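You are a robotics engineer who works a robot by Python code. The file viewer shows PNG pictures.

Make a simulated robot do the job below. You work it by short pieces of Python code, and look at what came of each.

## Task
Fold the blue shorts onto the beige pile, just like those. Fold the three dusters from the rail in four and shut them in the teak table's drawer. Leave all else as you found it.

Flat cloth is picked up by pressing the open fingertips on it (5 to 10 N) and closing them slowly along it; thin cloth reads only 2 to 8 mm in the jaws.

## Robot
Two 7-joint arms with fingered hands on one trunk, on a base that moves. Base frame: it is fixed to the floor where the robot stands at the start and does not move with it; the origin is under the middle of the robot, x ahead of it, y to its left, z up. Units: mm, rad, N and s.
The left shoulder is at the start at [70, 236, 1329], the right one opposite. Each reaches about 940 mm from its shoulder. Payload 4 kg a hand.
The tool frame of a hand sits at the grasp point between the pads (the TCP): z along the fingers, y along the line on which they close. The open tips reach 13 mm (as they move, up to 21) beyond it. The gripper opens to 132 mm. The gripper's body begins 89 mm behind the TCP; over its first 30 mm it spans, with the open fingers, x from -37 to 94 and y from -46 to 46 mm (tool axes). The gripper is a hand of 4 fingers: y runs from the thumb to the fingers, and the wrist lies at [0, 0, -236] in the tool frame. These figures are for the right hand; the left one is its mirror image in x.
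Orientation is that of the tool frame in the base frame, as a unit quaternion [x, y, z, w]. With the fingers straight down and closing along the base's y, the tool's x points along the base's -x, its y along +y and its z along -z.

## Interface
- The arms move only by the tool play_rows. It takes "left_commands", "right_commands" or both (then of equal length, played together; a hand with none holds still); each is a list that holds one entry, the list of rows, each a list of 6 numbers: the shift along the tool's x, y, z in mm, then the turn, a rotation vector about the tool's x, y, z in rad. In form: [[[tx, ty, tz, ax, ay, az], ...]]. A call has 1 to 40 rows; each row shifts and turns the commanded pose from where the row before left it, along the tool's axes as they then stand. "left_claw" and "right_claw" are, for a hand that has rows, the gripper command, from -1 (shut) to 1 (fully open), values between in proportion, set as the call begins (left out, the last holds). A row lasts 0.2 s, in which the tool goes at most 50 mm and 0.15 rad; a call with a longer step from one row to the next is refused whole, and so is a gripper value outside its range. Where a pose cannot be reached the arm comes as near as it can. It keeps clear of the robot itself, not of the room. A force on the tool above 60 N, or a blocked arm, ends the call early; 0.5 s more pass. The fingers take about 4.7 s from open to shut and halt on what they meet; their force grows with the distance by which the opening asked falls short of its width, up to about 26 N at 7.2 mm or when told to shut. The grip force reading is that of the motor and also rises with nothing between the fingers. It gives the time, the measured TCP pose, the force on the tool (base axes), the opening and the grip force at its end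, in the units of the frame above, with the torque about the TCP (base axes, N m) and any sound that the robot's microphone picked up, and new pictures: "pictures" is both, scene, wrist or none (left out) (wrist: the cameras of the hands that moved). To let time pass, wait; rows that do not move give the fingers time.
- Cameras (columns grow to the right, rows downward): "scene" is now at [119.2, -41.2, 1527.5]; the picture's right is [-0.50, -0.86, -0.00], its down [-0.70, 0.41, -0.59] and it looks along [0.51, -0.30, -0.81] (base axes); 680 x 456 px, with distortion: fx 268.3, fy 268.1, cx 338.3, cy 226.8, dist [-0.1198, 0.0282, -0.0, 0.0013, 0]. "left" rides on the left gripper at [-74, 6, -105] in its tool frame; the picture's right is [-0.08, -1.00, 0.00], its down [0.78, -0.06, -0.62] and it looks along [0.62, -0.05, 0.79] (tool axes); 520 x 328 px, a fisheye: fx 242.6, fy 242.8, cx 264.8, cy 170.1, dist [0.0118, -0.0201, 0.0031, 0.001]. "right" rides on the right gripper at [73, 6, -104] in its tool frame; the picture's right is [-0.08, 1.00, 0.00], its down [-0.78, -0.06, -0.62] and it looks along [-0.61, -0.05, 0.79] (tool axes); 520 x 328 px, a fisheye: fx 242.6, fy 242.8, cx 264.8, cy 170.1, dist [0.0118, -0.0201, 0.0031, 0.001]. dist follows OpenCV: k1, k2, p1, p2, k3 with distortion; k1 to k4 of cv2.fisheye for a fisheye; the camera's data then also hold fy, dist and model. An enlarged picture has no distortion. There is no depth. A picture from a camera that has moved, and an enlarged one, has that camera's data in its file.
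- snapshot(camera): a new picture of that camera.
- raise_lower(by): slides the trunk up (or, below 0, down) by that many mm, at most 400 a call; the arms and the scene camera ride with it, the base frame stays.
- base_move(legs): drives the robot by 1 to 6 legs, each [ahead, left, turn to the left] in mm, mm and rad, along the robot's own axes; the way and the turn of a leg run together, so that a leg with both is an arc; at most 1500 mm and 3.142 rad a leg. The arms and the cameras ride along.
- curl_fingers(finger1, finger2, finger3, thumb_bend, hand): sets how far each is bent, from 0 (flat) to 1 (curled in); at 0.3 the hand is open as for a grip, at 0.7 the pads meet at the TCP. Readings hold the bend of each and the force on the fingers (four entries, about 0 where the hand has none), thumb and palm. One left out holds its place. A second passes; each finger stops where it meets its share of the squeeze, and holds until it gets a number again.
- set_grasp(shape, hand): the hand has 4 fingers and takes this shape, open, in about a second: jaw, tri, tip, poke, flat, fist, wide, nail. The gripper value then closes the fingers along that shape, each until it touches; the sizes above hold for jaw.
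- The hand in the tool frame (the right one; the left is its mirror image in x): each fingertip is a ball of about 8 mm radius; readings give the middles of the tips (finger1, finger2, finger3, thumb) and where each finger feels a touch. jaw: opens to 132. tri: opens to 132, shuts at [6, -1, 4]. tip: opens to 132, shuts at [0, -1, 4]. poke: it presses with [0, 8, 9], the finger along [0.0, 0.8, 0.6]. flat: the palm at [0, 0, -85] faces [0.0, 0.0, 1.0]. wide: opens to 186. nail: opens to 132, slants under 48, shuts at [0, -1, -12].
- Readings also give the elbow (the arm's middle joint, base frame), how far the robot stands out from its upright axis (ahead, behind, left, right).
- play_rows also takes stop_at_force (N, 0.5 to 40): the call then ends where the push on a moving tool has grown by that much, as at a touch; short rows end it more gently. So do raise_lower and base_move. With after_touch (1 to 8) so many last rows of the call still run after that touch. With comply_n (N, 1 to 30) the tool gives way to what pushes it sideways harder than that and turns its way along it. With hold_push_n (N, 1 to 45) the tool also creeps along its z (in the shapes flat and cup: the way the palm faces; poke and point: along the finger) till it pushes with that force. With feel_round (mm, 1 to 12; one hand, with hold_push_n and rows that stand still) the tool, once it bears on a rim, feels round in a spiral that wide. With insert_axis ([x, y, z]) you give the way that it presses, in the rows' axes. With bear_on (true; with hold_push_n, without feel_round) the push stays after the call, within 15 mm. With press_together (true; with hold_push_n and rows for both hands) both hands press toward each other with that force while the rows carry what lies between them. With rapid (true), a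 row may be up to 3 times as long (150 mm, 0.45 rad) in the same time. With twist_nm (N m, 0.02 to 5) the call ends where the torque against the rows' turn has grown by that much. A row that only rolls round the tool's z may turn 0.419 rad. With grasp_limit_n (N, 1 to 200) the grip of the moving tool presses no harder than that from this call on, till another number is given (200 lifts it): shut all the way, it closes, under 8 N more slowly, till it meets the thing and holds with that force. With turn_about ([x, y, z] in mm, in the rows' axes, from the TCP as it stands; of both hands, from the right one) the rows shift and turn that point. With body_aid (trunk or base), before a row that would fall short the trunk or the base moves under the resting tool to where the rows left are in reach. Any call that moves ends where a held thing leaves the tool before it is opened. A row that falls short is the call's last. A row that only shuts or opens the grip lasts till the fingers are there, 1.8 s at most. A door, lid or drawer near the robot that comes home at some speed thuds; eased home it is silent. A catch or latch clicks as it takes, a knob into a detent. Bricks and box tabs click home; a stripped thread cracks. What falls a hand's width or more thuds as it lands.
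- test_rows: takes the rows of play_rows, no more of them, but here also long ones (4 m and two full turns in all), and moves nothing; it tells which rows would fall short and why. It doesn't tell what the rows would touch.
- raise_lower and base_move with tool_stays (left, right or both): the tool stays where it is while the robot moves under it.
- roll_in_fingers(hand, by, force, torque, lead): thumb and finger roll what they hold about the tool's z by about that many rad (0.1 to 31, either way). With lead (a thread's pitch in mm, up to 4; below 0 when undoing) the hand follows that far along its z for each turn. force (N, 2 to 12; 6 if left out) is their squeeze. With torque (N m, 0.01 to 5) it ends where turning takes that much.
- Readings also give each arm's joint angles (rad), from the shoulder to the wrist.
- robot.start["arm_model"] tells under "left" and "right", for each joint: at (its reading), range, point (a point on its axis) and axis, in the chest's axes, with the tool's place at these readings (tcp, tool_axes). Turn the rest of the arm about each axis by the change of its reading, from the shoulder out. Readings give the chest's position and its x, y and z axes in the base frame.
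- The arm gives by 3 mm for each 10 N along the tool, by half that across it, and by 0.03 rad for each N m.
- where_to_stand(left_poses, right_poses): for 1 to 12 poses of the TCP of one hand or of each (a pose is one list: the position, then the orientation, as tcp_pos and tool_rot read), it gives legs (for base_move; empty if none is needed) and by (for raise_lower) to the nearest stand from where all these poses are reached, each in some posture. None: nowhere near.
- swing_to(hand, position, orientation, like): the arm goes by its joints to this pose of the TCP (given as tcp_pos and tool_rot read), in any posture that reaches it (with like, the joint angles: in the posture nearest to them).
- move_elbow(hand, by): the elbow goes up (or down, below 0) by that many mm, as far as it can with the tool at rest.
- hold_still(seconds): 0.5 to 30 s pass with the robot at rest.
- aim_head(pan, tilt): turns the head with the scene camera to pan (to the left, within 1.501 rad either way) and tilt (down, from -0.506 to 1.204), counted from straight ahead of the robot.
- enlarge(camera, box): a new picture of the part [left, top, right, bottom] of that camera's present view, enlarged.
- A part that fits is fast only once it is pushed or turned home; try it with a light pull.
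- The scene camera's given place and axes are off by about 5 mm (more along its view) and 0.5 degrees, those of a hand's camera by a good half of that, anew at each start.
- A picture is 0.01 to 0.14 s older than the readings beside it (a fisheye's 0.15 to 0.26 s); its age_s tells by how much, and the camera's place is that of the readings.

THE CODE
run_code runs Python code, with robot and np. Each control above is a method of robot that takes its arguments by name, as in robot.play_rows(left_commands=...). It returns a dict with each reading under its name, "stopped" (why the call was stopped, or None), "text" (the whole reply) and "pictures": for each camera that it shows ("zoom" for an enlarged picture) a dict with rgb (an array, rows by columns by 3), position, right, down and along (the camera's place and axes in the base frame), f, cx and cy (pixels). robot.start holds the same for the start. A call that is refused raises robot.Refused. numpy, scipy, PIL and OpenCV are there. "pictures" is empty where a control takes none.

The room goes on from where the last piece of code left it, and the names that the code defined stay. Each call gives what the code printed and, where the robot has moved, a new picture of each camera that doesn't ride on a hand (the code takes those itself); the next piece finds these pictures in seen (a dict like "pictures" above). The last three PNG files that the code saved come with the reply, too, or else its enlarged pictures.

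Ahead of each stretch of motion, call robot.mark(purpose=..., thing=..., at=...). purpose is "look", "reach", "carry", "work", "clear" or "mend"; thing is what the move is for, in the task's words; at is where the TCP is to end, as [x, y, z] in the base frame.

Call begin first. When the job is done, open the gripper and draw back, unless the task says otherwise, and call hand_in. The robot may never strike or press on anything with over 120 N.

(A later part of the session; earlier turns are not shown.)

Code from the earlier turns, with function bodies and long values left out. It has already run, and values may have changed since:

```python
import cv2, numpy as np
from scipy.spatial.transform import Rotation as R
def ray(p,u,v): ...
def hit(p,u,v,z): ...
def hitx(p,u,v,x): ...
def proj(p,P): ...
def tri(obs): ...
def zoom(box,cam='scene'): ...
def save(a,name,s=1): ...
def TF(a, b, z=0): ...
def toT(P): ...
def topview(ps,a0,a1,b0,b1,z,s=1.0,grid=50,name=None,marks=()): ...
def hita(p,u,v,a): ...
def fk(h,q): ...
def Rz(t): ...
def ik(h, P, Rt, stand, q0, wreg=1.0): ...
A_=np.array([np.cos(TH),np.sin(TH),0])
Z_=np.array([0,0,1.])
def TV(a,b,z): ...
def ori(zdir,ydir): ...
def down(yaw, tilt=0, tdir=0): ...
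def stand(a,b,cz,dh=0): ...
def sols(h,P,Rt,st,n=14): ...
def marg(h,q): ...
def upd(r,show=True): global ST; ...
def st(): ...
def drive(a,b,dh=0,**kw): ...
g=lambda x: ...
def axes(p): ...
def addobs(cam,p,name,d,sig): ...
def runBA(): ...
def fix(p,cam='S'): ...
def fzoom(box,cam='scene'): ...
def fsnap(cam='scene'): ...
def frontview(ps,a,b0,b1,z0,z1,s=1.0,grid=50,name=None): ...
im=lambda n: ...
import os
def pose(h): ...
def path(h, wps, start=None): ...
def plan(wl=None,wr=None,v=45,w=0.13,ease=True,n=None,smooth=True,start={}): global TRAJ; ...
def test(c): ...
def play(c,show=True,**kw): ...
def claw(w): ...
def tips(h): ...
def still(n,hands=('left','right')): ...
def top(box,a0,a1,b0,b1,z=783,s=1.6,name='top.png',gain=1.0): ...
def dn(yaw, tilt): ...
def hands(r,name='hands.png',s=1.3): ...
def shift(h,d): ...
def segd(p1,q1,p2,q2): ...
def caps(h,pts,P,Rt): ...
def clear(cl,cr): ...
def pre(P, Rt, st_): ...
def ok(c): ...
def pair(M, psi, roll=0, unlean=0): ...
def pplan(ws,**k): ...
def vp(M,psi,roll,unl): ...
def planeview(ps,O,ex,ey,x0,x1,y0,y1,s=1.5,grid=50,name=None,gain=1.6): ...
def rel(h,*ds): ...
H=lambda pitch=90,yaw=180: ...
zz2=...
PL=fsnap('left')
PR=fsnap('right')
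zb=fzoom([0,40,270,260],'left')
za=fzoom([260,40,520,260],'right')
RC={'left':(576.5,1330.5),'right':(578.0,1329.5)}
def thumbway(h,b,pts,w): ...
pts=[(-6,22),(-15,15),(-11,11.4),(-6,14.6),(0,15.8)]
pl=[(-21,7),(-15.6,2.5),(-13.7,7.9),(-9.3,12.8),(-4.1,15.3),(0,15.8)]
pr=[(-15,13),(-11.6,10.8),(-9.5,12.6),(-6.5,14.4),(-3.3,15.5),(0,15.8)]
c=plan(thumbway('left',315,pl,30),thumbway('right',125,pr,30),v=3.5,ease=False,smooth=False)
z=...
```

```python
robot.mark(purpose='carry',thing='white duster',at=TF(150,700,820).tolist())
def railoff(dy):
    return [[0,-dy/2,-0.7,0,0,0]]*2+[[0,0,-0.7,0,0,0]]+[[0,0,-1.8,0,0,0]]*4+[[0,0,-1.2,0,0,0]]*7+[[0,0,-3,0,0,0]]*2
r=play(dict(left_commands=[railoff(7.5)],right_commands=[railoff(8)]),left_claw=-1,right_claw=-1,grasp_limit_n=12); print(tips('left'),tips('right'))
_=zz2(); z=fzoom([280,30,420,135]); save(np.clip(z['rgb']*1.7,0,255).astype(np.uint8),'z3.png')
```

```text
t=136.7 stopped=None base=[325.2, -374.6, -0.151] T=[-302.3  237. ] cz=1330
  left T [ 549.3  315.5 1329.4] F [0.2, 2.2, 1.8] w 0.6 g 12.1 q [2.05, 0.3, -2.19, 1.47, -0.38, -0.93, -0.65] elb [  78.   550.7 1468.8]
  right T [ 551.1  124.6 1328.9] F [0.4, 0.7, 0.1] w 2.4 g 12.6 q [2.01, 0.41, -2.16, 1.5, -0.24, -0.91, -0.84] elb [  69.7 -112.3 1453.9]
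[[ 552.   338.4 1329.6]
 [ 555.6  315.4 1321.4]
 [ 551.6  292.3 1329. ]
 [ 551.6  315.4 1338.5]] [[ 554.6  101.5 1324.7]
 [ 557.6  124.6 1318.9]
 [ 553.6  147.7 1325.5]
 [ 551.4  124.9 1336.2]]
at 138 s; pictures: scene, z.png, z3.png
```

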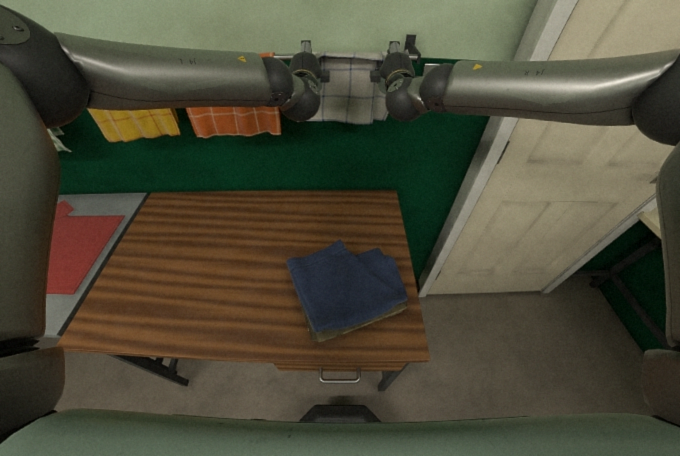

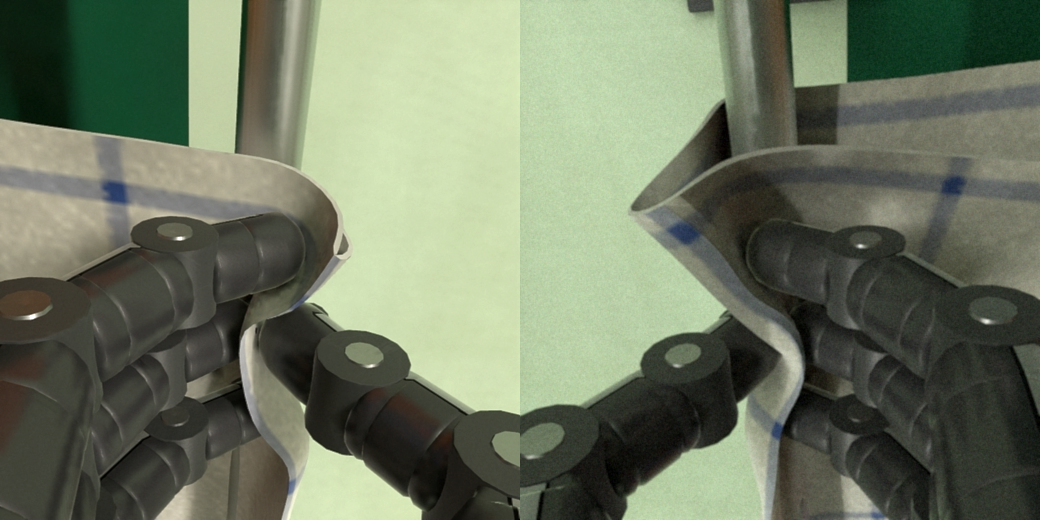

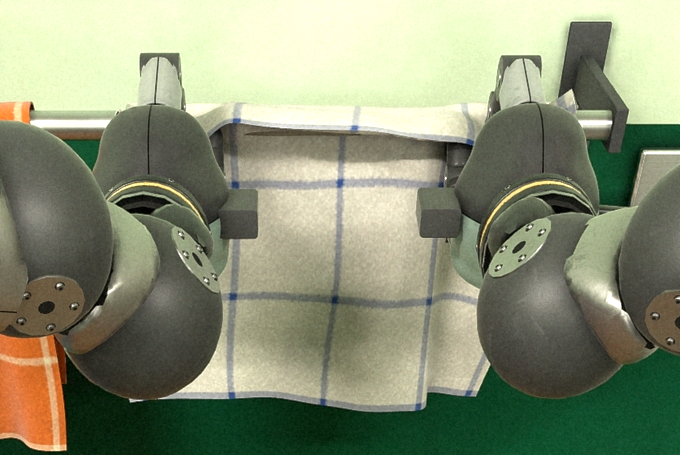

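```python
def duo(a,b,z,psi,pitch,s,dz=0,splay=0):
    d=TV(-np.sin(np.radians(psi)),np.cos(np.radians(psi)),0); M=TF(a,b,z)
    Rm=down(180+psi,pitch,psi)
    S_l=R.from_rotvec([0,np.radians(splay),0]).as_matrix()
    return (M+d*s/2+Z_*dz/2,Rm@S_l.T),(M-d*s/2-Z_*dz/2,Rm@S_l)
def dplan(ws,**k):
    w=[duo(*x) for x in ws]; return plan([x[0] for x in w],[x[1] for x in w],**k)
print([toT(duo(0,0,0,0,0,100,0,20)[i][0]-duo(0,0,0,0,0,100,0,20)[i][1][:,2]*236) for i in (0,1)])
ws=[(480,220,1375,0,82,191),(390,222,1385,0,72,191),(335,225,1330,0,62,192)]
c=dplan(ws,v=24,w=0.08)
if ok(c):
    r=play(c,grasp_limit_n=16,pictures='wrist'); hands(r)
    z=fzoom([240,30,450,200]); save(np.clip(z['rgb']*1.7,0,255).astype(np.uint8),'z3.png')
```

```text
[array([  0. , -30.7, 221.8]), array([ -0. ,  30.7, 221.8])]
13 rows: every row is in reach
t=141.2 stopped=None base=[325.1, -374.6, -0.151] T=[-302.4  237. ] cz=1329
  left T [ 334.6  321.9 1330.8] F [0.7, 0.7, 1.6] w 0.0 g 16.6 q [2.39, 0.42, -1.93, 2.04, -1.25, -0.42, 0.03] elb [  -0.2  588.9 1563. ]
  right T [ 334.4  128.8 1329.9] F [0.7, 1.2, -0.3] w 0.0 g 16.1 q [2.37, 0.5, -1.91, 2.08, -1.26, -0.46, -0.02] elb [  -5.4 -139.3 1549.1]
at 142 s; pictures: scene, hands.png, z3.png
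```

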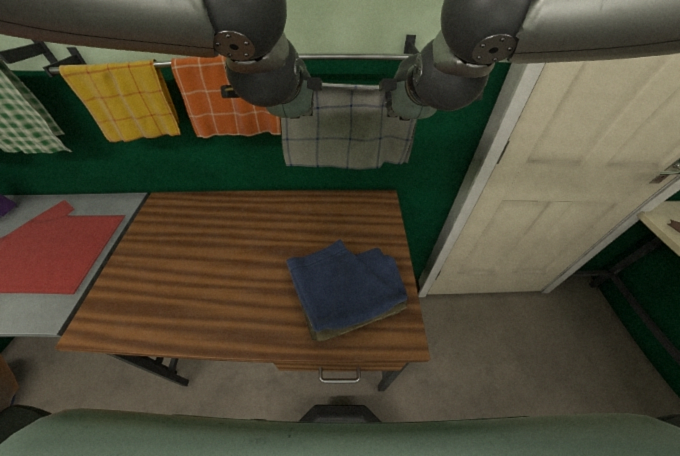

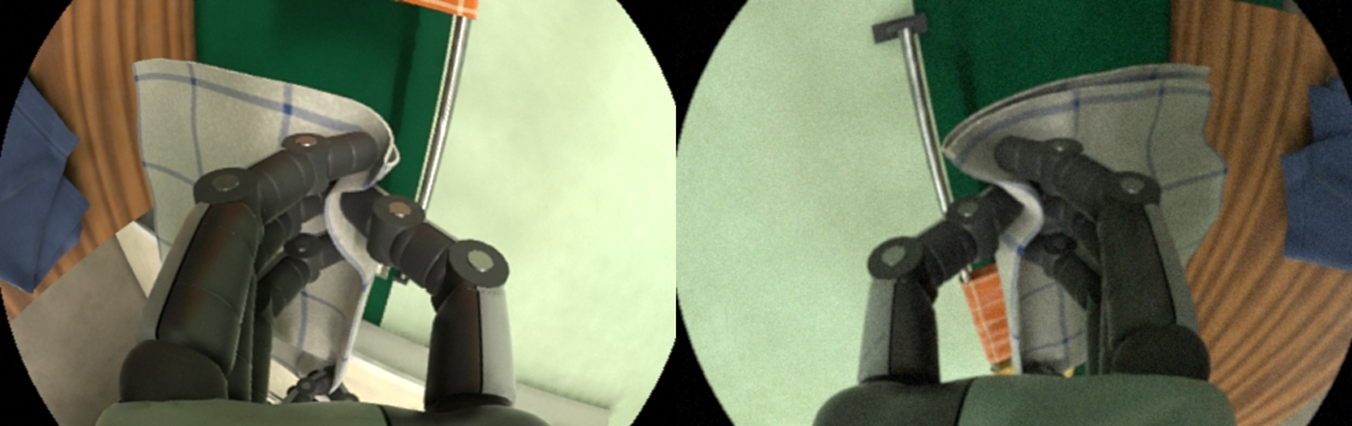

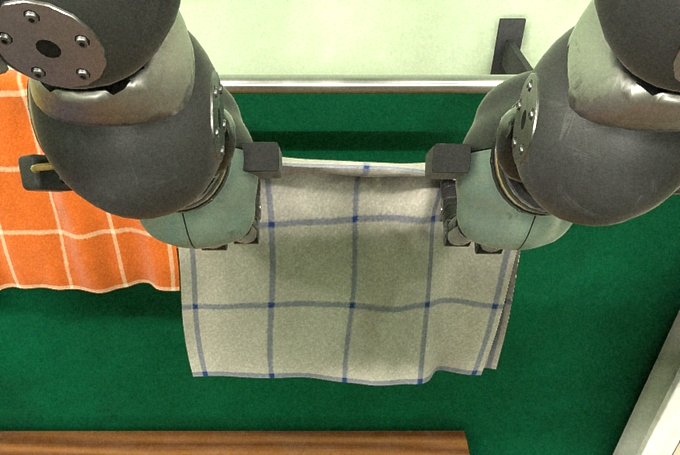

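```python
_duo=duo
def duo(a,b,z,psi,pitch,s,dz=0,splay=0): return _duo(a,b,z,psi,pitch,s,dz,-splay)
def layway(C,psi,s,z0=783,L=195,half=105,p0=45,p1=35,h1=29):
    n=np.array([np.cos(np.radians(psi)),np.sin(np.radians(psi))]); C=np.array(C,float); W=[]
    for h,extra,p in ((L+25,-20,p0+3),(L,0,p0),(L-25,8,p0-2),(100,10,p1+4),(55,13,p1),(h1,21,p1)):
        q=C+n*(half-5-(L-h)-extra)+(n*-25 if h>L else 0)
        W.append((q[0],q[1],z0+h,psi,p,s))
    return W
r=drive(-330,580,0.0)
CW=(200,630); W=layway(CW,40,196); print(np.round(W))
c=dplan([(300,640,1160,22,52,194)]+W[:1],v=32,w=0.1); c2=dplan([(300,640,1160,22,52,194)]+W,v=32,w=0.1)
if ok(c2) and ok(c):
    r=play(c,pictures='wrist'); hands(r)
    z=fzoom([200,150,450,330]); save(np.clip(z['rgb']*1.7,0,255).astype(np.uint8),'z3.png')
```

```text
t=147.3 stopped=None base=[343.6, -34.1, -0.14] T=[-332.3  576.7] cz=1329
  left T [ 305.   666.9 1330.8] F [0.0, 0.8, 1.5] w 0.0 g 15.6 q [2.39, 0.42, -1.93, 2.05, -1.25, -0.42, 0.03] elb [ -30.7  931.  1563.1]
  right T [ 306.4  474.5 1330.3] F [1.0, 0.9, -0.5] w 0.0 g 15.9 q [2.36, 0.5, -1.91, 2.08, -1.26, -0.46, -0.02] elb [ -30.8  202.8 1549. ]
[[ 292.  707. 1003.   40.   48.  196.]
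 [ 277.  694.  978.   40.   45.  196.]
 [ 251.  673.  953.   40.   43.  196.]
 [ 196.  627.  883.   40.   39.  196.]
 [ 159.  596.  838.   40.   35.  196.]
 [ 133.  574.  812.   40.   35.  196.]]
23 rows: every row is in reach
14 rows: every row is in reach
t=151.6 stopped=None base=[343.6, -34.2, -0.141] T=[-332.2  576.6] cz=1330
  left T [ 229.7  780.5 1002.3] F [1.0, -1.2, 1.2] w 0.0 g 16.1 q [1.99, -0.02, -2.46, 1.98, -1.32, -0.37, 1.08] elb [  64.5  787.9 1449.1]
  right T [ 356.4  631.5 1002.4] F [-0.5, 2.7, -0.3] w 0.0 g 15.8 q [1.7, 0.33, -2.14, 1.59, -0.31, -0.32, -1.1] elb [  73.6  256.  1356.9]
at 152 s; pictures: scene, hands.png, z3.png
```

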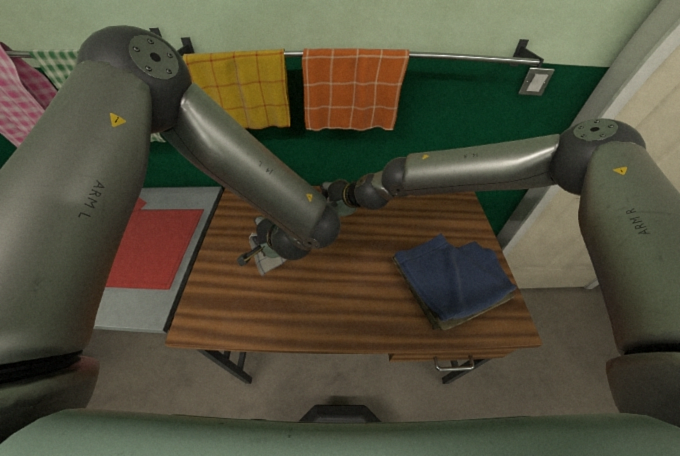

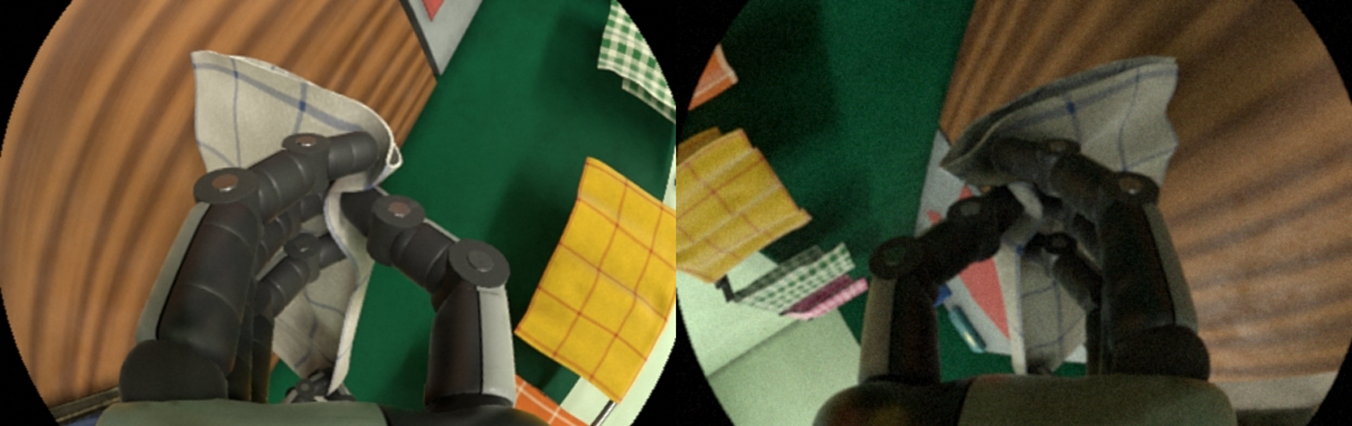

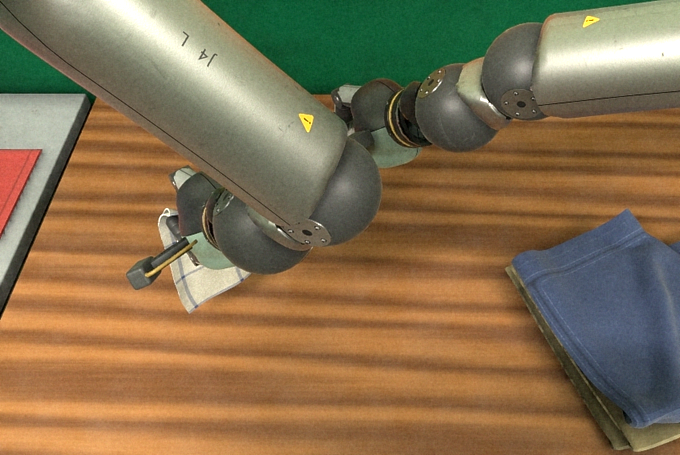

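```python
PL=fix(r['pictures']['left'],'L'); X,e=tri([(z,190,312),(PL,193/1.3,51/1.3)]); print(toT(X),e)
c=dplan(W[1:],v=18,w=0.08)
if ok(c):
    r=play(c,pictures='wrist'); hands(r); print(tips('left'),tips('right'))
    z=fzoom([200,170,450,350]); save(np.clip(z['rgb']*1.7,0,255).astype(np.uint8),'z3.png')
```

```text
[224.3 827.7 806.4] [3.5, 3.5]
18 rows: every row is in reach
t=156.0 stopped=None base=[343.6, -34.2, -0.141] T=[-332.2  576.6] cz=1329
  left T [ 70.2 648.7 812.3] F [1.7, -1.4, 1.2] w 0.0 g 15.8 q [1.47, -0.33, -2.43, 1.75, -1.38, -0.42, 1.36] elb [  55.   682.7 1273.2]
  right T [196.2 498.2 812.4] F [-0.3, 2.6, -0.1] w 0.0 g 16.0 q [1.32, 0.66, -2.15, 1.83, -0.23, -0.52, -1.47] elb [  14.9  150.7 1241.8]
[[ 59.6 669.7 813.6]
 [ 66.6 646.8 801.7]
 [ 87.7 633.  811.4]
 [ 75.6 653.5 816.1]] [[212.1 482.3 811.6]
 [191.8 494.8 799.6]
 [183.  516.9 810.3]
 [199.8 501.1 814.2]]
at 156 s; pictures: scene, hands.png, z3.png
```

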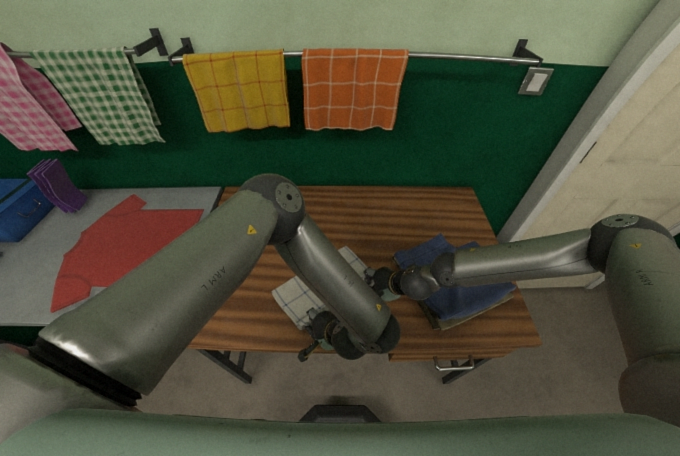

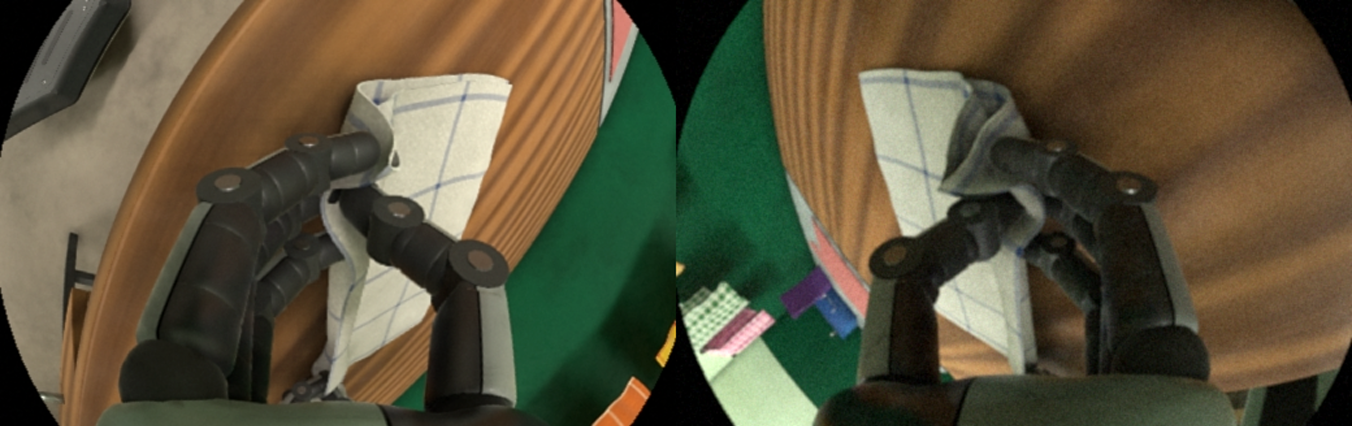

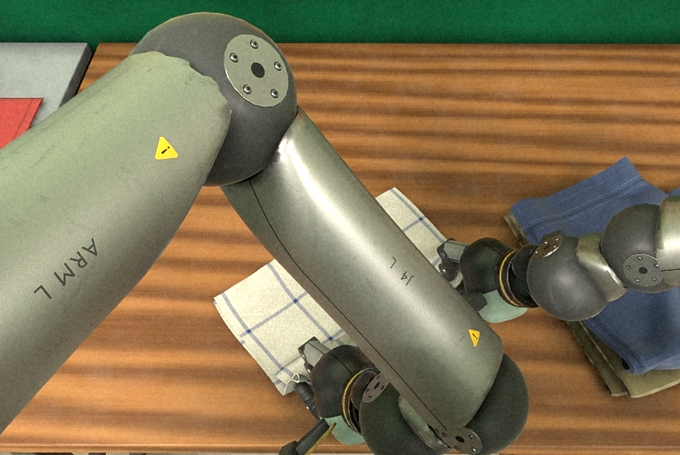

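```python
robot.mark(purpose='clear',thing='white duster',at=TF(120,440,860).tolist())
c=dplan([(131,572,811,40,26,198)],v=6,w=0.05,ease=False)
r=play(c,left_claw=claw(34),right_claw=claw(34),grasp_limit_n=200,pictures='wrist'); hands(r); print(tips('left'),tips('right'))
_=zz2([150,40,370,260])
```

```text
t=157.2 stopped=None base=[343.6, -34.2, -0.141] T=[-332.2  576.6] cz=1329
  left T [ 67.4 648.5 811.1] F [0.8, 0.2, 1.0] w 33.6 g 0.1 q [1.53, -0.19, -2.38, 1.83, -1.23, -0.42, 1.22] elb [  72.7  728.6 1292. ]
  right T [194.8 496.6 810.9] F [0.8, 0.7, -0.1] w 34.8 g 0.0 q [1.38, 0.58, -2.11, 1.78, -0.51, -0.45, -1.28] elb [  33.3  175.5 1255. ]
[[ 36.6 653.4 795.8]
 [ 52.5 634.8 795.7]
 [ 66.9 617.9 796.3]
 [ 87.  665.  819.7]] [[194.  466.  794.9]
 [179.2 484.3 795.5]
 [164.2 500.2 795.4]
 [214.2 513.8 820.9]]
at 157 s; pictures: scene, hands.png, z.png
```

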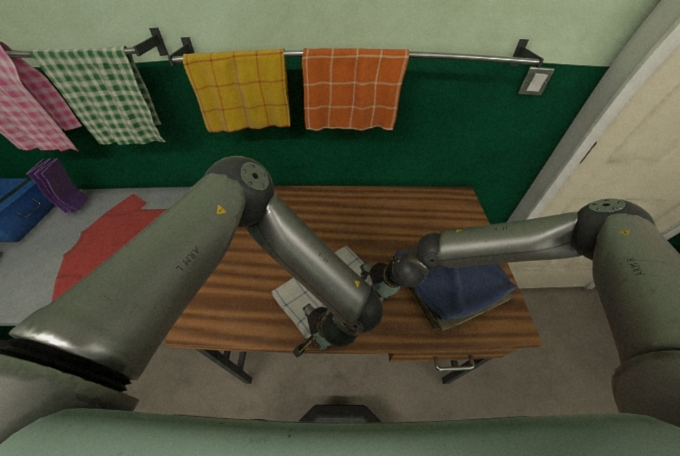

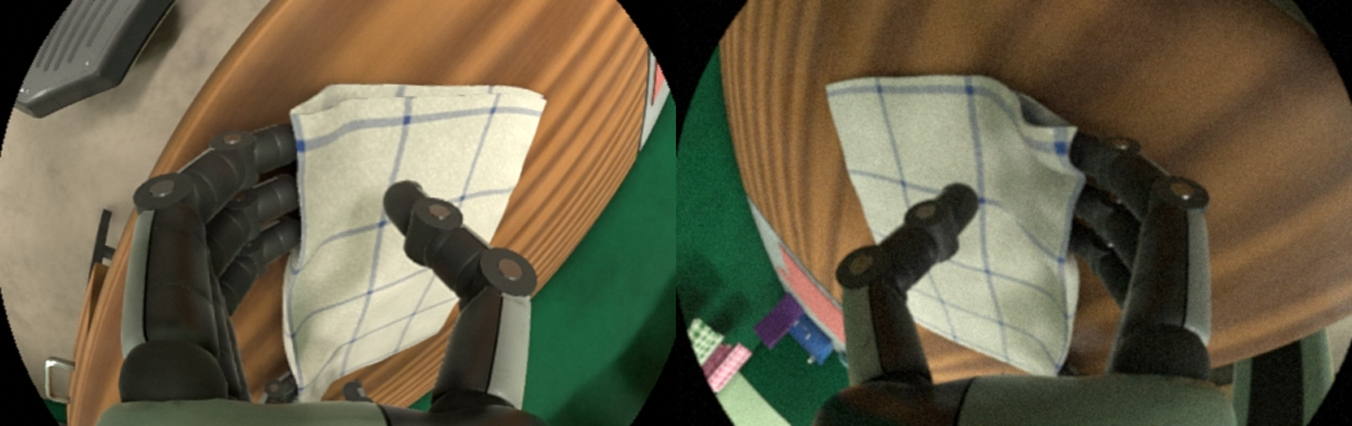

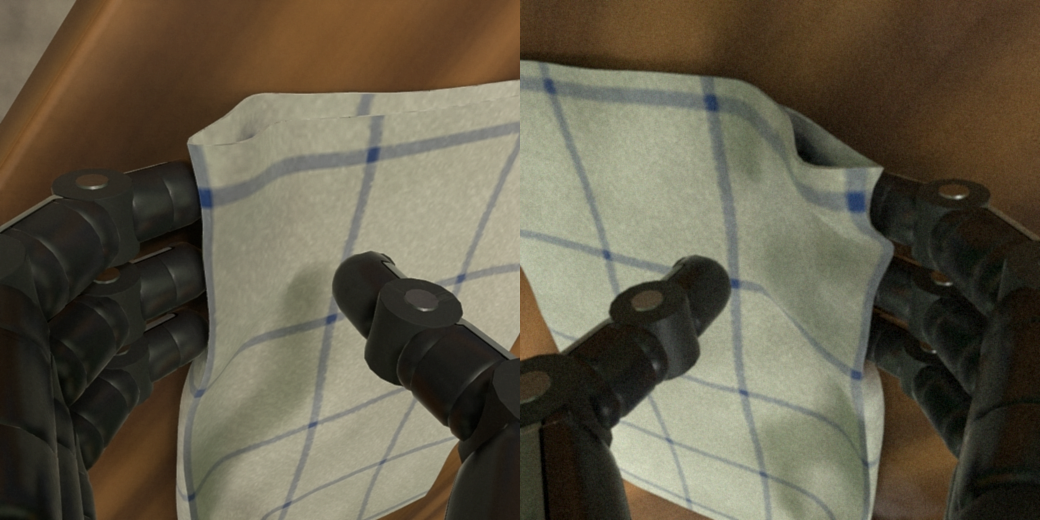

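```python
nW=TV(np.cos(np.radians(40)),np.sin(np.radians(40)),0)
outL=rel('left',-nW*30+Z_*1,-nW*45+Z_*45); outR=rel('right',-nW*30+Z_*1,-nW*45+Z_*45)
for p in (45,60,75):
    z_=down(180,p,0)[:,2]; hb=TF(-24,239,695)-z_*3
    wr=outR+[(TF(-40,370,880),down(195,35,0)),(hb-z_*70,down(180,p,0)),(hb,down(180,p,0)),(hb-A_*270,down(180,p,0))]
    c=plan(None,wr,v=49,w=0.14,ease=False,smooth=False); print(p,end=' '); ok(c)
```

```text
45 17 rows: right hand would fall short: row 6 (row 6: joint 3 at its end (1 is at the shoulder); short by 46.0 mm and 0.105 rad; another posture of the arm reaches the last pose; with body_aid the robot looks for a place from which the rows are in reach)
60 18 rows: right hand would fall short: row 6 (row 6: joint 3 at its end (1 is at the shoulder); short by 32.0 mm and 0.07 rad; another posture of the arm reaches the last pose; with body_aid the robot looks for a place from which the rows are in reach)
75 19 rows: right hand would fall short: row 6 (row 6: the arm can't take that pose from this posture; short by 41.0 mm and 0.087 rad; another posture of the arm reaches the last pose; with body_aid the robot looks for a place from which the rows are in reach)
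at 157 s; pictures: scene
```

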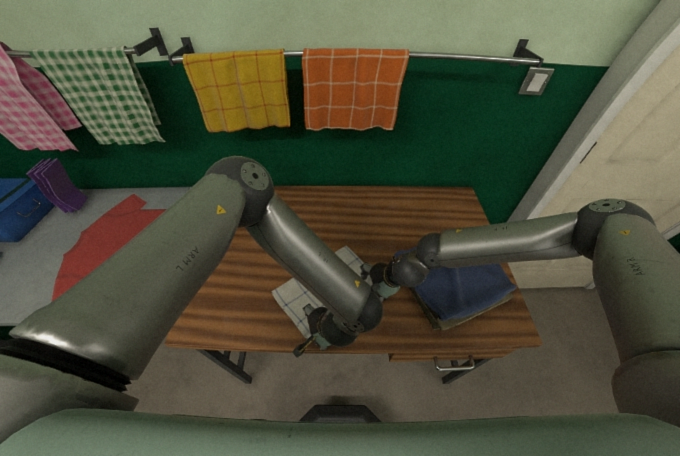

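```python
PH=52; RH=down(180,PH,0); zH=RH[:,2]; hb=TF(-24,243,695)-zH*2
wr=outR+[(TF(40,385,885),down(200,18,0)),(TF(-70,265,835),down(184,35,0)),(hb-zH*65,RH)]
wl=outL+[(TF(70,690,895),down(195,18,20)),(TF(150,770,910),down(165,8,0)),(TF(190,810,915),down(145,0,0))]
c2=plan(None,wr+[(hb,RH),(hb-A_*280,RH)],v=45,w=0.14,ease=False); g=ok(c2)
c=plan(wl,wr,v=30,w=0.1)
if g and ok(c):
    r=play(c,left_claw=claw(50),right_claw=claw(36),pictures='wrist'); hands(r); print(tips('right'))
    S_,z_=top([230,200,420,350],0,420,400,860,783,2.0)
```

```text
40 rows: every row is in reach
19 rows: every row is in reach
t=162.0 stopped=None base=[343.6, -34.2, -0.141] T=[-332.2  576.6] cz=1329
  left T [190.5 808.6 915.2] F [0.4, 0.3, 0.1] w 49.5 g 0.1 q [1.74, 0.64, -2.15, 1.73, -1.08, 0.05, -1.12] elb [  29.3 1003.2 1361.1]
  right T [-76.9 241.9 737.4] F [0.5, 0.3, 0.2] w 36.6 g 0.0 q [-0.0, 1.06, -1.8, 1.82, 1.29, -0.38, -2.24] elb [-269.6   55.3 1133.9]
[[-89.3 219.1 713.5]
 [-88.8 241.9 713.6]
 [-89.2 265.  713.1]
 [-58.  242.6 757.8]]
at 162 s; pictures: scene, hands.png, top.png
```

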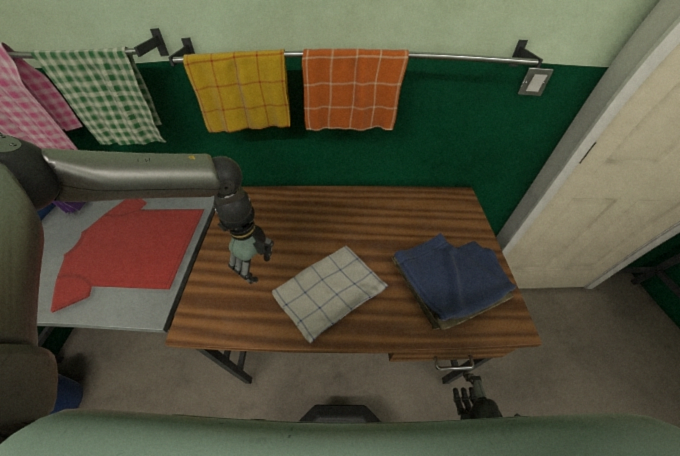

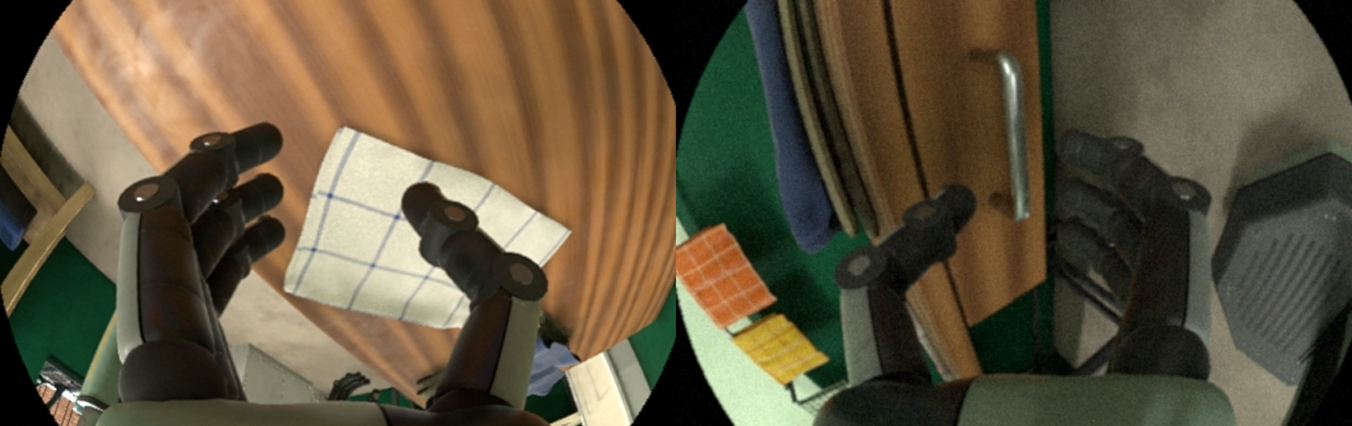

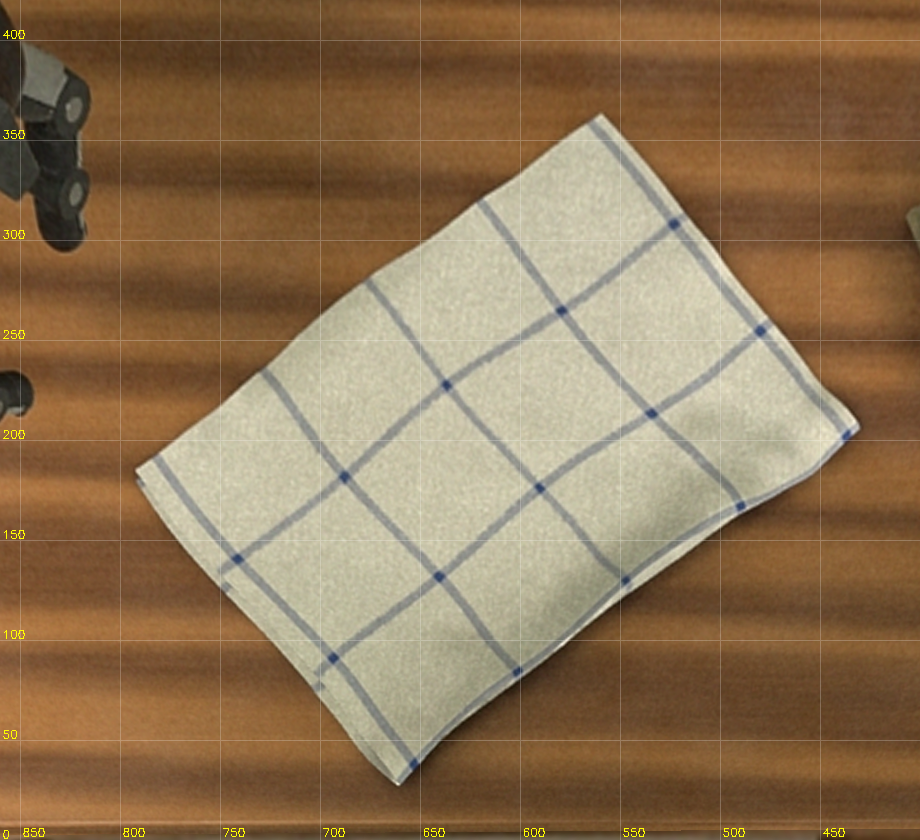

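```python
za=fzoom([190,10,340,200],'right'); img=np.clip(za['rgb']*1.8,0,255).astype(np.uint8).copy()
for P in [TF(-24,b,695) for b in (195,239,283)]+[TF(12,184,695),TF(12,294,695)]:
    u,v=proj(za,P)[0]; cv2.circle(img,(int(u),int(v)),3,(255,0,0),-1)
save(img,'z.png',1.4)
```

```text
at 162 s; pictures: z.png
```

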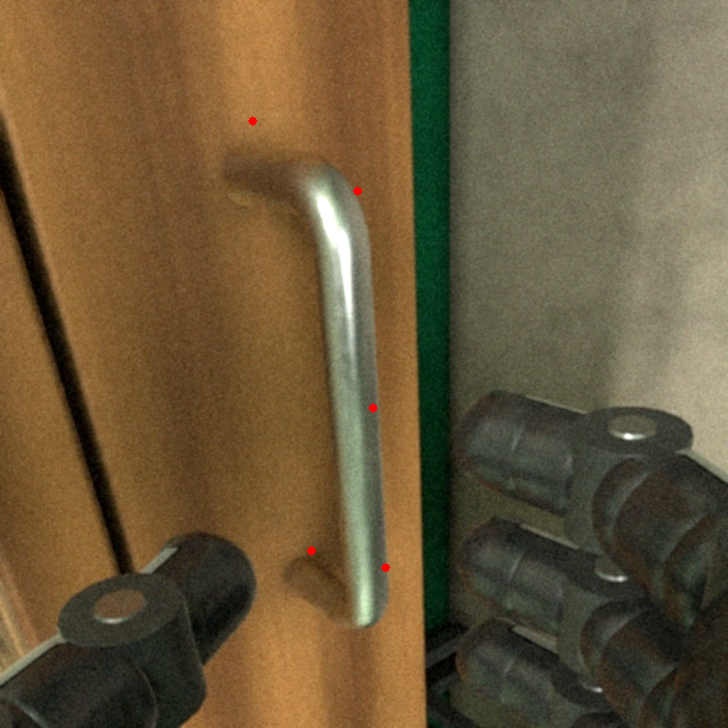

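```python
robot.mark(purpose='reach',thing='drawer handle',at=TF(-22,250,697).tolist())
hb=TF(-24,250,695)-RH[:,1]*4+zH*1
c=plan(None,[(hb,RH)],v=14)
if ok(c):
    play(c,right_claw=claw(30),show=False)
    r=play(still(4,['right']),right_claw=-1); print(tips('right'))
    robot.mark(purpose='work',thing='drawer',at=TF(-280,250,697).tolist())
    c=plan(None,[shift('right',-A_*150)],v=14)
    r=play(c,comply_n=8,pictures='right' if False else 'wrist'); hands(r)
    z=fzoom([370,320,560,440]); save(np.clip(z['rgb']*1.7,0,255).astype(np.uint8),'z3.png')
```

```text
7 rows: every row is in reach
t=166.0 stopped=None base=[343.7, -34.2, -0.14] T=[-332.1  576.6] cz=1329
  left T [190.7 808.5 915.3] F [0.3, 0.3, 0.2] w 49.5 g 0.0 q [1.74, 0.65, -2.15, 1.74, -1.08, 0.05, -1.12] elb [  28.4 1004.3 1362.1]
  right T [-18.8 249.9 695.5] F [5.0, 0.1, -2.2] w 0.0 g 25.7 q [0.08, 0.98, -1.73, 1.66, 1.11, -0.43, -2.12] elb [-248.7   72.7 1110. ]
[[-18.2 226.7 690.1]
 [-19.2 250.6 685. ]
 [-17.7 272.5 689.6]
 [-17.2 250.  697.8]]
t=169.0 stopped=None base=[343.6, -34.2, -0.141] T=[-332.2  576.6] cz=1329
  left T [190.4 808.3 915.2] F [0.3, 0.2, 0.2] w 49.5 g 0.0 q [1.74, 0.65, -2.15, 1.74, -1.08, 0.05, -1.12] elb [  28.6 1003.  1360.9]
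  right T [-168.5  249.2  694.8] F [4.5, -0.8, -2.9] w 0.0 g 25.7 q [-0.21, 0.9, -1.78, 1.56, 1.42, -0.28, -2.18] elb [-317.8   89.9 1097.1]
at 169 s; pictures: scene, hands.png, z3.png
```

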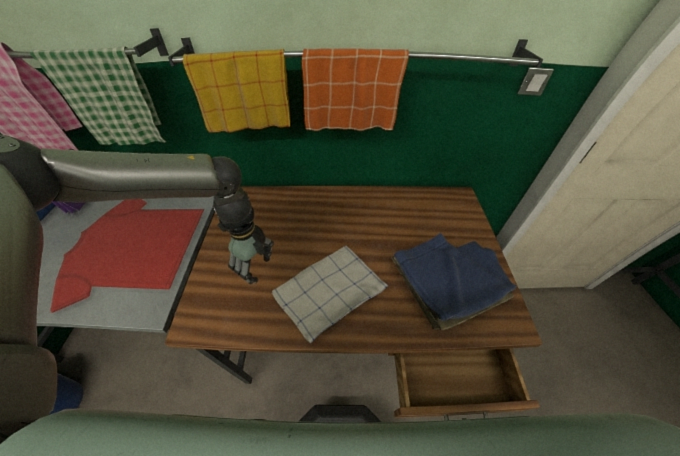

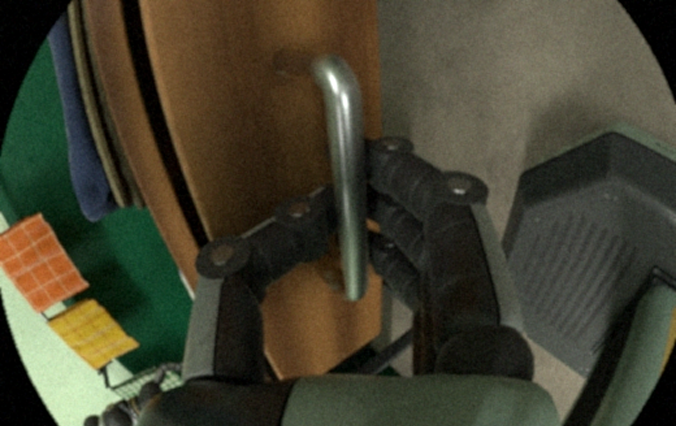

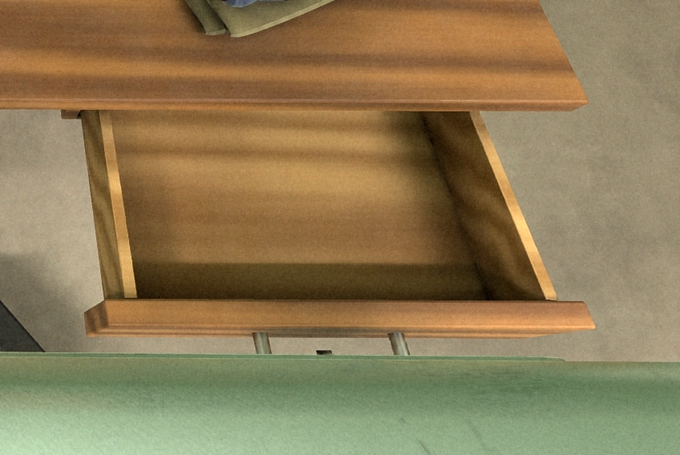

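```python
c=plan(None,[shift('right',-A_*150)],v=8,ease=False)
if ok(c):
    r=play(c,comply_n=8,stop_at_force=8,pictures='wrist'); hands(r)
    z=fzoom([370,320,560,440]); save(np.clip(z['rgb']*1.7,0,255).astype(np.uint8),'z3.png')
```

```text
19 rows: every row is in reach
t=175.5 stopped=None base=[343.6, -34.2, -0.141] T=[-332.2  576.6] cz=1329
  left T [190.3 808.3 915.3] F [0.3, 0.2, 0.2] w 49.5 g 0.0 q [1.74, 0.64, -2.15, 1.73, -1.08, 0.05, -1.12] elb [  29.4 1003.2 1361. ]
  right T [-318.   248.5  694.2] F [4.7, -2.7, -2.1] w 0.0 g 25.7 q [-0.66, 0.73, -1.47, 1.27, 1.48, 0.02, -2.12] elb [-430.4  135.3 1106.1]
at 175 s; pictures: scene, hands.png, z3.png
```

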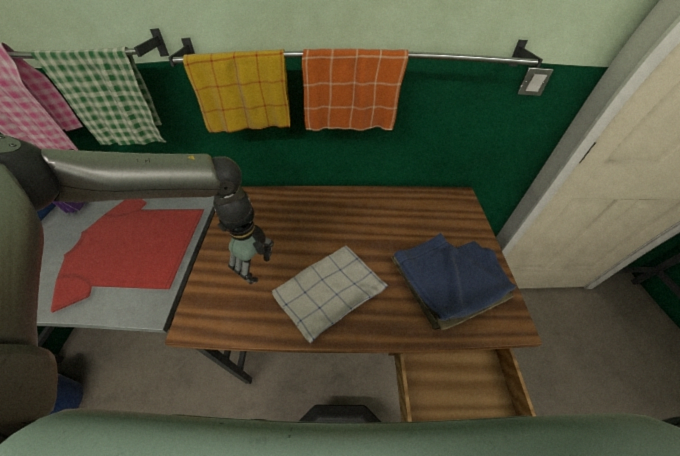

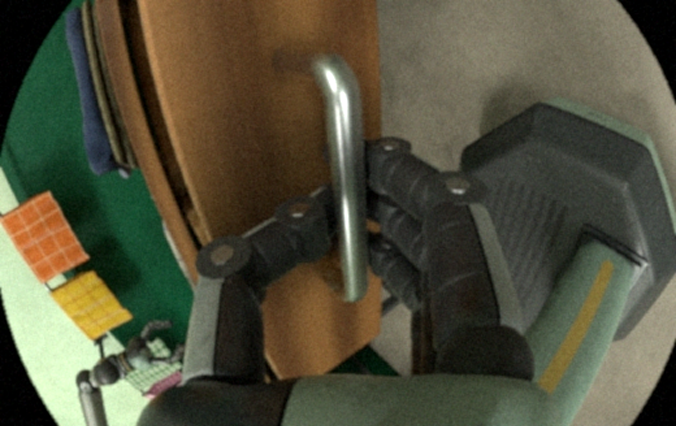

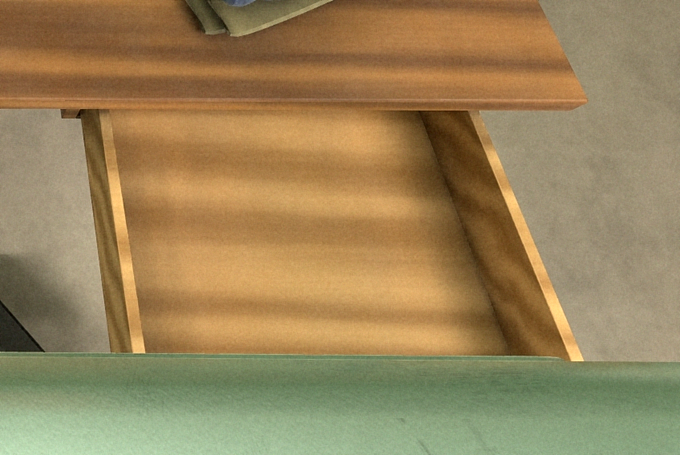

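```python
for zr_ in (725,735,745):
    print(zr_,[toT(hit(z,u,v,zr_)) for u,v in ((113,112),(146,352),(470,112),(570,360))])
for zf in (645,655,665): print(zf,[toT(hit(z,u,v,zf)) for u,v in ((420,112),(510,355))])
MW=np.array([195.3,611]); psiW=39.7-90
RHc=pose('right')
def way2(s,zh):
    L_,R_=duo(MW[0],MW[1],zh,psiW,0,s)
    wr=[(RHc[0]-zH*42,down(180,46,0)),(RHc[0]+TV(-15,0,125),down(176,25,0)),(TF(-130,330,890),down(160,10,0)),(TF(70,490,880),down(138,0,0)),R_]
    pl=pose('left'); wl=[pl,pl,pl,(TF(235,730,880),down(135,0,0)),L_]
    return wl,wr
for s in (150,160):
    wl,wr=way2(s,800); c=plan(wl,wr,v=40,w=0.12); ok(c)
```

```text
725 [array([ 13.8, 392.3, 725. ]), array([-158.8,  394.2,  725. ]), array([ 15.9,  67.8, 725. ]), array([-161.4,   69.1,  725. ])]
735 [array([ 11.1, 394.7, 735. ]), array([-159.3,  396.6,  735. ]), array([ 13.3,  74.1, 735. ]), array([-161.9,   75.4,  735. ])]
745 [array([  8.4, 397. , 745. ]), array([-159.8,  398.9,  745. ]), array([ 10.6,  80.5, 745. ]), array([-162.4,   81.7,  745. ])]
645 [array([ 37.1,  67. , 645. ]), array([-154.4,   67.6,  645. ])]
655 [array([ 34.4,  72.8, 655. ]), array([-154.9,   73.4,  655. ])]
665 [array([ 31.7,  78.6, 665. ]), array([-155.5,   79.1,  665. ])]
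22 rows: right hand would fall short: row 8, 9, 10, 11, 12, 13, 14, 15, 16, 17, 18 (row 8: joint 4 at its end (1 is at the shoulder); short by 25.0 mm and 0.035 rad; another posture of the arm reaches the last pose; with body_aid the robot looks for a place from which the rows are in reach)
22 rows: right hand would fall short: row 8, 9, 10, 11, 12, 13, 14, 15, 16, 17, 18 (row 8: joint 4 at its end (1 is at the shoulder); short by 24.0 mm and 0.035 rad; another posture of the arm reaches the last pose; with body_aid the robot looks for a place from which the rows are in reach)
at 175 s; pictures: scene
```

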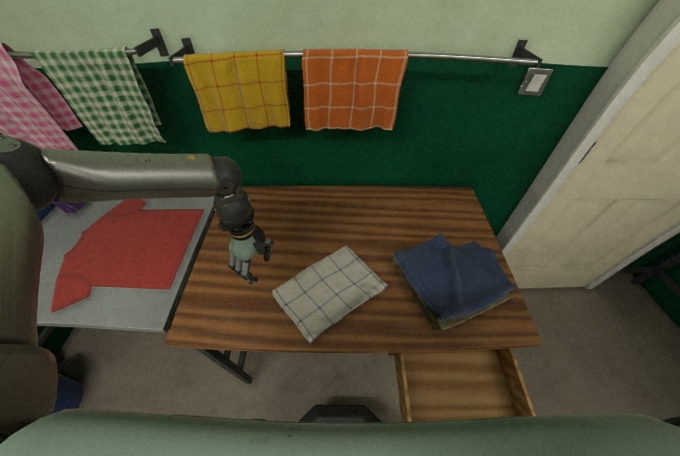

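```python
def way2(s,zh,v):
    L_,R_=duo(MW[0],MW[1],zh,psiW,0,s)
    if v==0: wr=[(RHc[0]-zH*42,down(180,48,0)),(TF(-335,235,795),down(178,45,0)),(TF(-130,290,805),down(172,45,0)),(TF(10,450,850),down(155,28,0)),R_]
    if v==1: wr=[(RHc[0]-zH*42,down(180,48,0)),(TF(-335,215,790),down(178,35,0)),(TF(-100,230,800),down(172,25,0)),(TF(20,440,835),down(150,10,0)),R_]
    if v==2: wr=[(RHc[0]-zH*42,down(180,48,0)),(TF(-335,235,795),down(178,55,0)),(TF(-110,300,815),down(172,65,0)),(TF(60,480,860),down(160,45,0)),R_]
    pl=pose('left'); wl=[pl,pl,pl,(TF(235,730,880),down(135,0,0)),L_]
    return wl,wr
for v in range(3):
    wl,wr=way2(152,825,v); c=plan(wl,wr,v=35,w=0.11); ok(c)
```

```text
24 rows: right hand would fall short: row 16, 17, 18, 19, 20, 21, 22, 23, 24 (row 16: joint 5, 7 at its end (1 is at the shoulder); short by 20.0 mm and 0.035 rad; another posture of the arm reaches the last pose; with body_aid the robot looks for a place from which the rows are in reach)
25 rows: every row is in reach
28 rows: right hand would fall short: row 19, 20, 21, 22, 23, 24, 25, 26, 27 (row 19: joint 5, 7 at its end (1 is at the shoulder); short by 15.0 mm and 0.07 rad; another posture of the arm reaches the last pose; with body_aid the robot looks for a place from which the rows are in reach)
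at 175 s; pictures: scene
```

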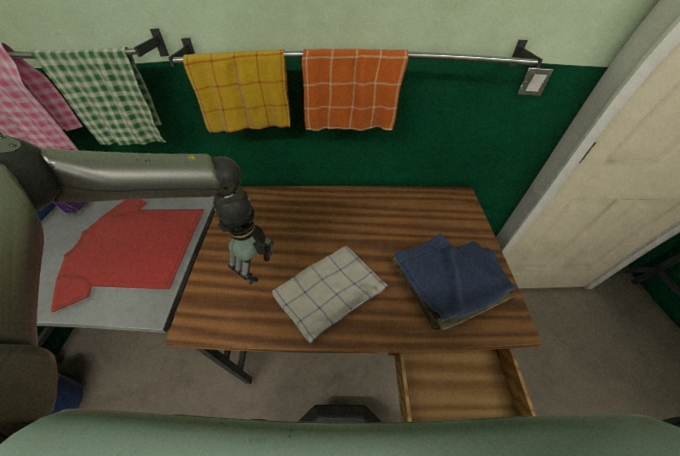

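```python
robot.mark(purpose='clear',thing='drawer handle',at=TF(-335,215,805).tolist())
r=play(still(3,['right']),right_claw=claw(34))
RHc=pose('right'); L_,R_=duo(MW[0],MW[1],825,psiW,0,152)
wr=[(RHc[0]-zH*42,down(180,48,0)),(TF(-335,212,803),down(178,33,0)),(TF(-100,228,808),down(172,22,0)),(TF(20,440,842),down(150,10,0)),R_]
pl=pose('left'); wl=[pl,pl,pl,(TF(235,730,880),down(135,0,0)),L_]
c=plan(wl,wr,v=35,w=0.11)
robot.mark(purpose='reach',thing='white duster',at=R_[0].tolist())
if ok(c):
    r=play(c,left_claw=claw(46),right_claw=claw(46),pictures='wrist'); hands(r)
    PL=fix(r['pictures']['left'],'L'); PR=fix(r['pictures']['right'],'R')
    def handtop(PL,PR,a0,a1,b0,b1,z=785,s=2.0):
        for p,h,n in((PL,'left','a.png'),(PR,'right','b.png')): topview([p],a0,a1,b0,b1,z,s,name=n,marks=[t[:2] for t in tips(h)])
        save(np.hstack([im('a.png'),im('b.png')]),'tv.png'); os.remove('a.png'); os.remove('b.png')
    handtop(PL,PR,50,340,470,750)
```

```text
t=178.9 stopped=None base=[343.6, -34.2, -0.141] T=[-332.2  576.6] cz=1329
  left T [190.  808.9 915.2] F [0.3, 0.4, 0.3] w 49.5 g 0.0 q [1.74, 0.64, -2.15, 1.73, -1.08, 0.06, -1.12] elb [  29.6 1002.2 1361. ]
  right T [-317.8  249.4  691.5] F [-3.4, 0.9, -1.7] w 36.0 g 0.0 q [-0.66, 0.73, -1.47, 1.27, 1.46, 0.02, -2.11] elb [-429.3  134.7 1105.9]
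25 rows: every row is in reach
t=185.0 stopped=None base=[343.6, -34.2, -0.141] T=[-332.2  576.6] cz=1328
  left T [253.8 660.1 825.1] F [0.4, 0.4, 0.3] w 46.2 g 0.2 q [1.51, 0.14, -2.17, 1.18, -0.98, 0.16, -1.34] elb [  83.6  837.3 1291.1]
  right T [132.1 564.2 833.6] F [0.8, -0.2, -0.3] w 46.8 g 0.0 q [1.38, 0.19, -1.89, 1.57, -1.21, -0.2, 0.67] elb [  75.3  306.9 1251.9]
at 185 s; pictures: scene, hands.png, tv.png
```

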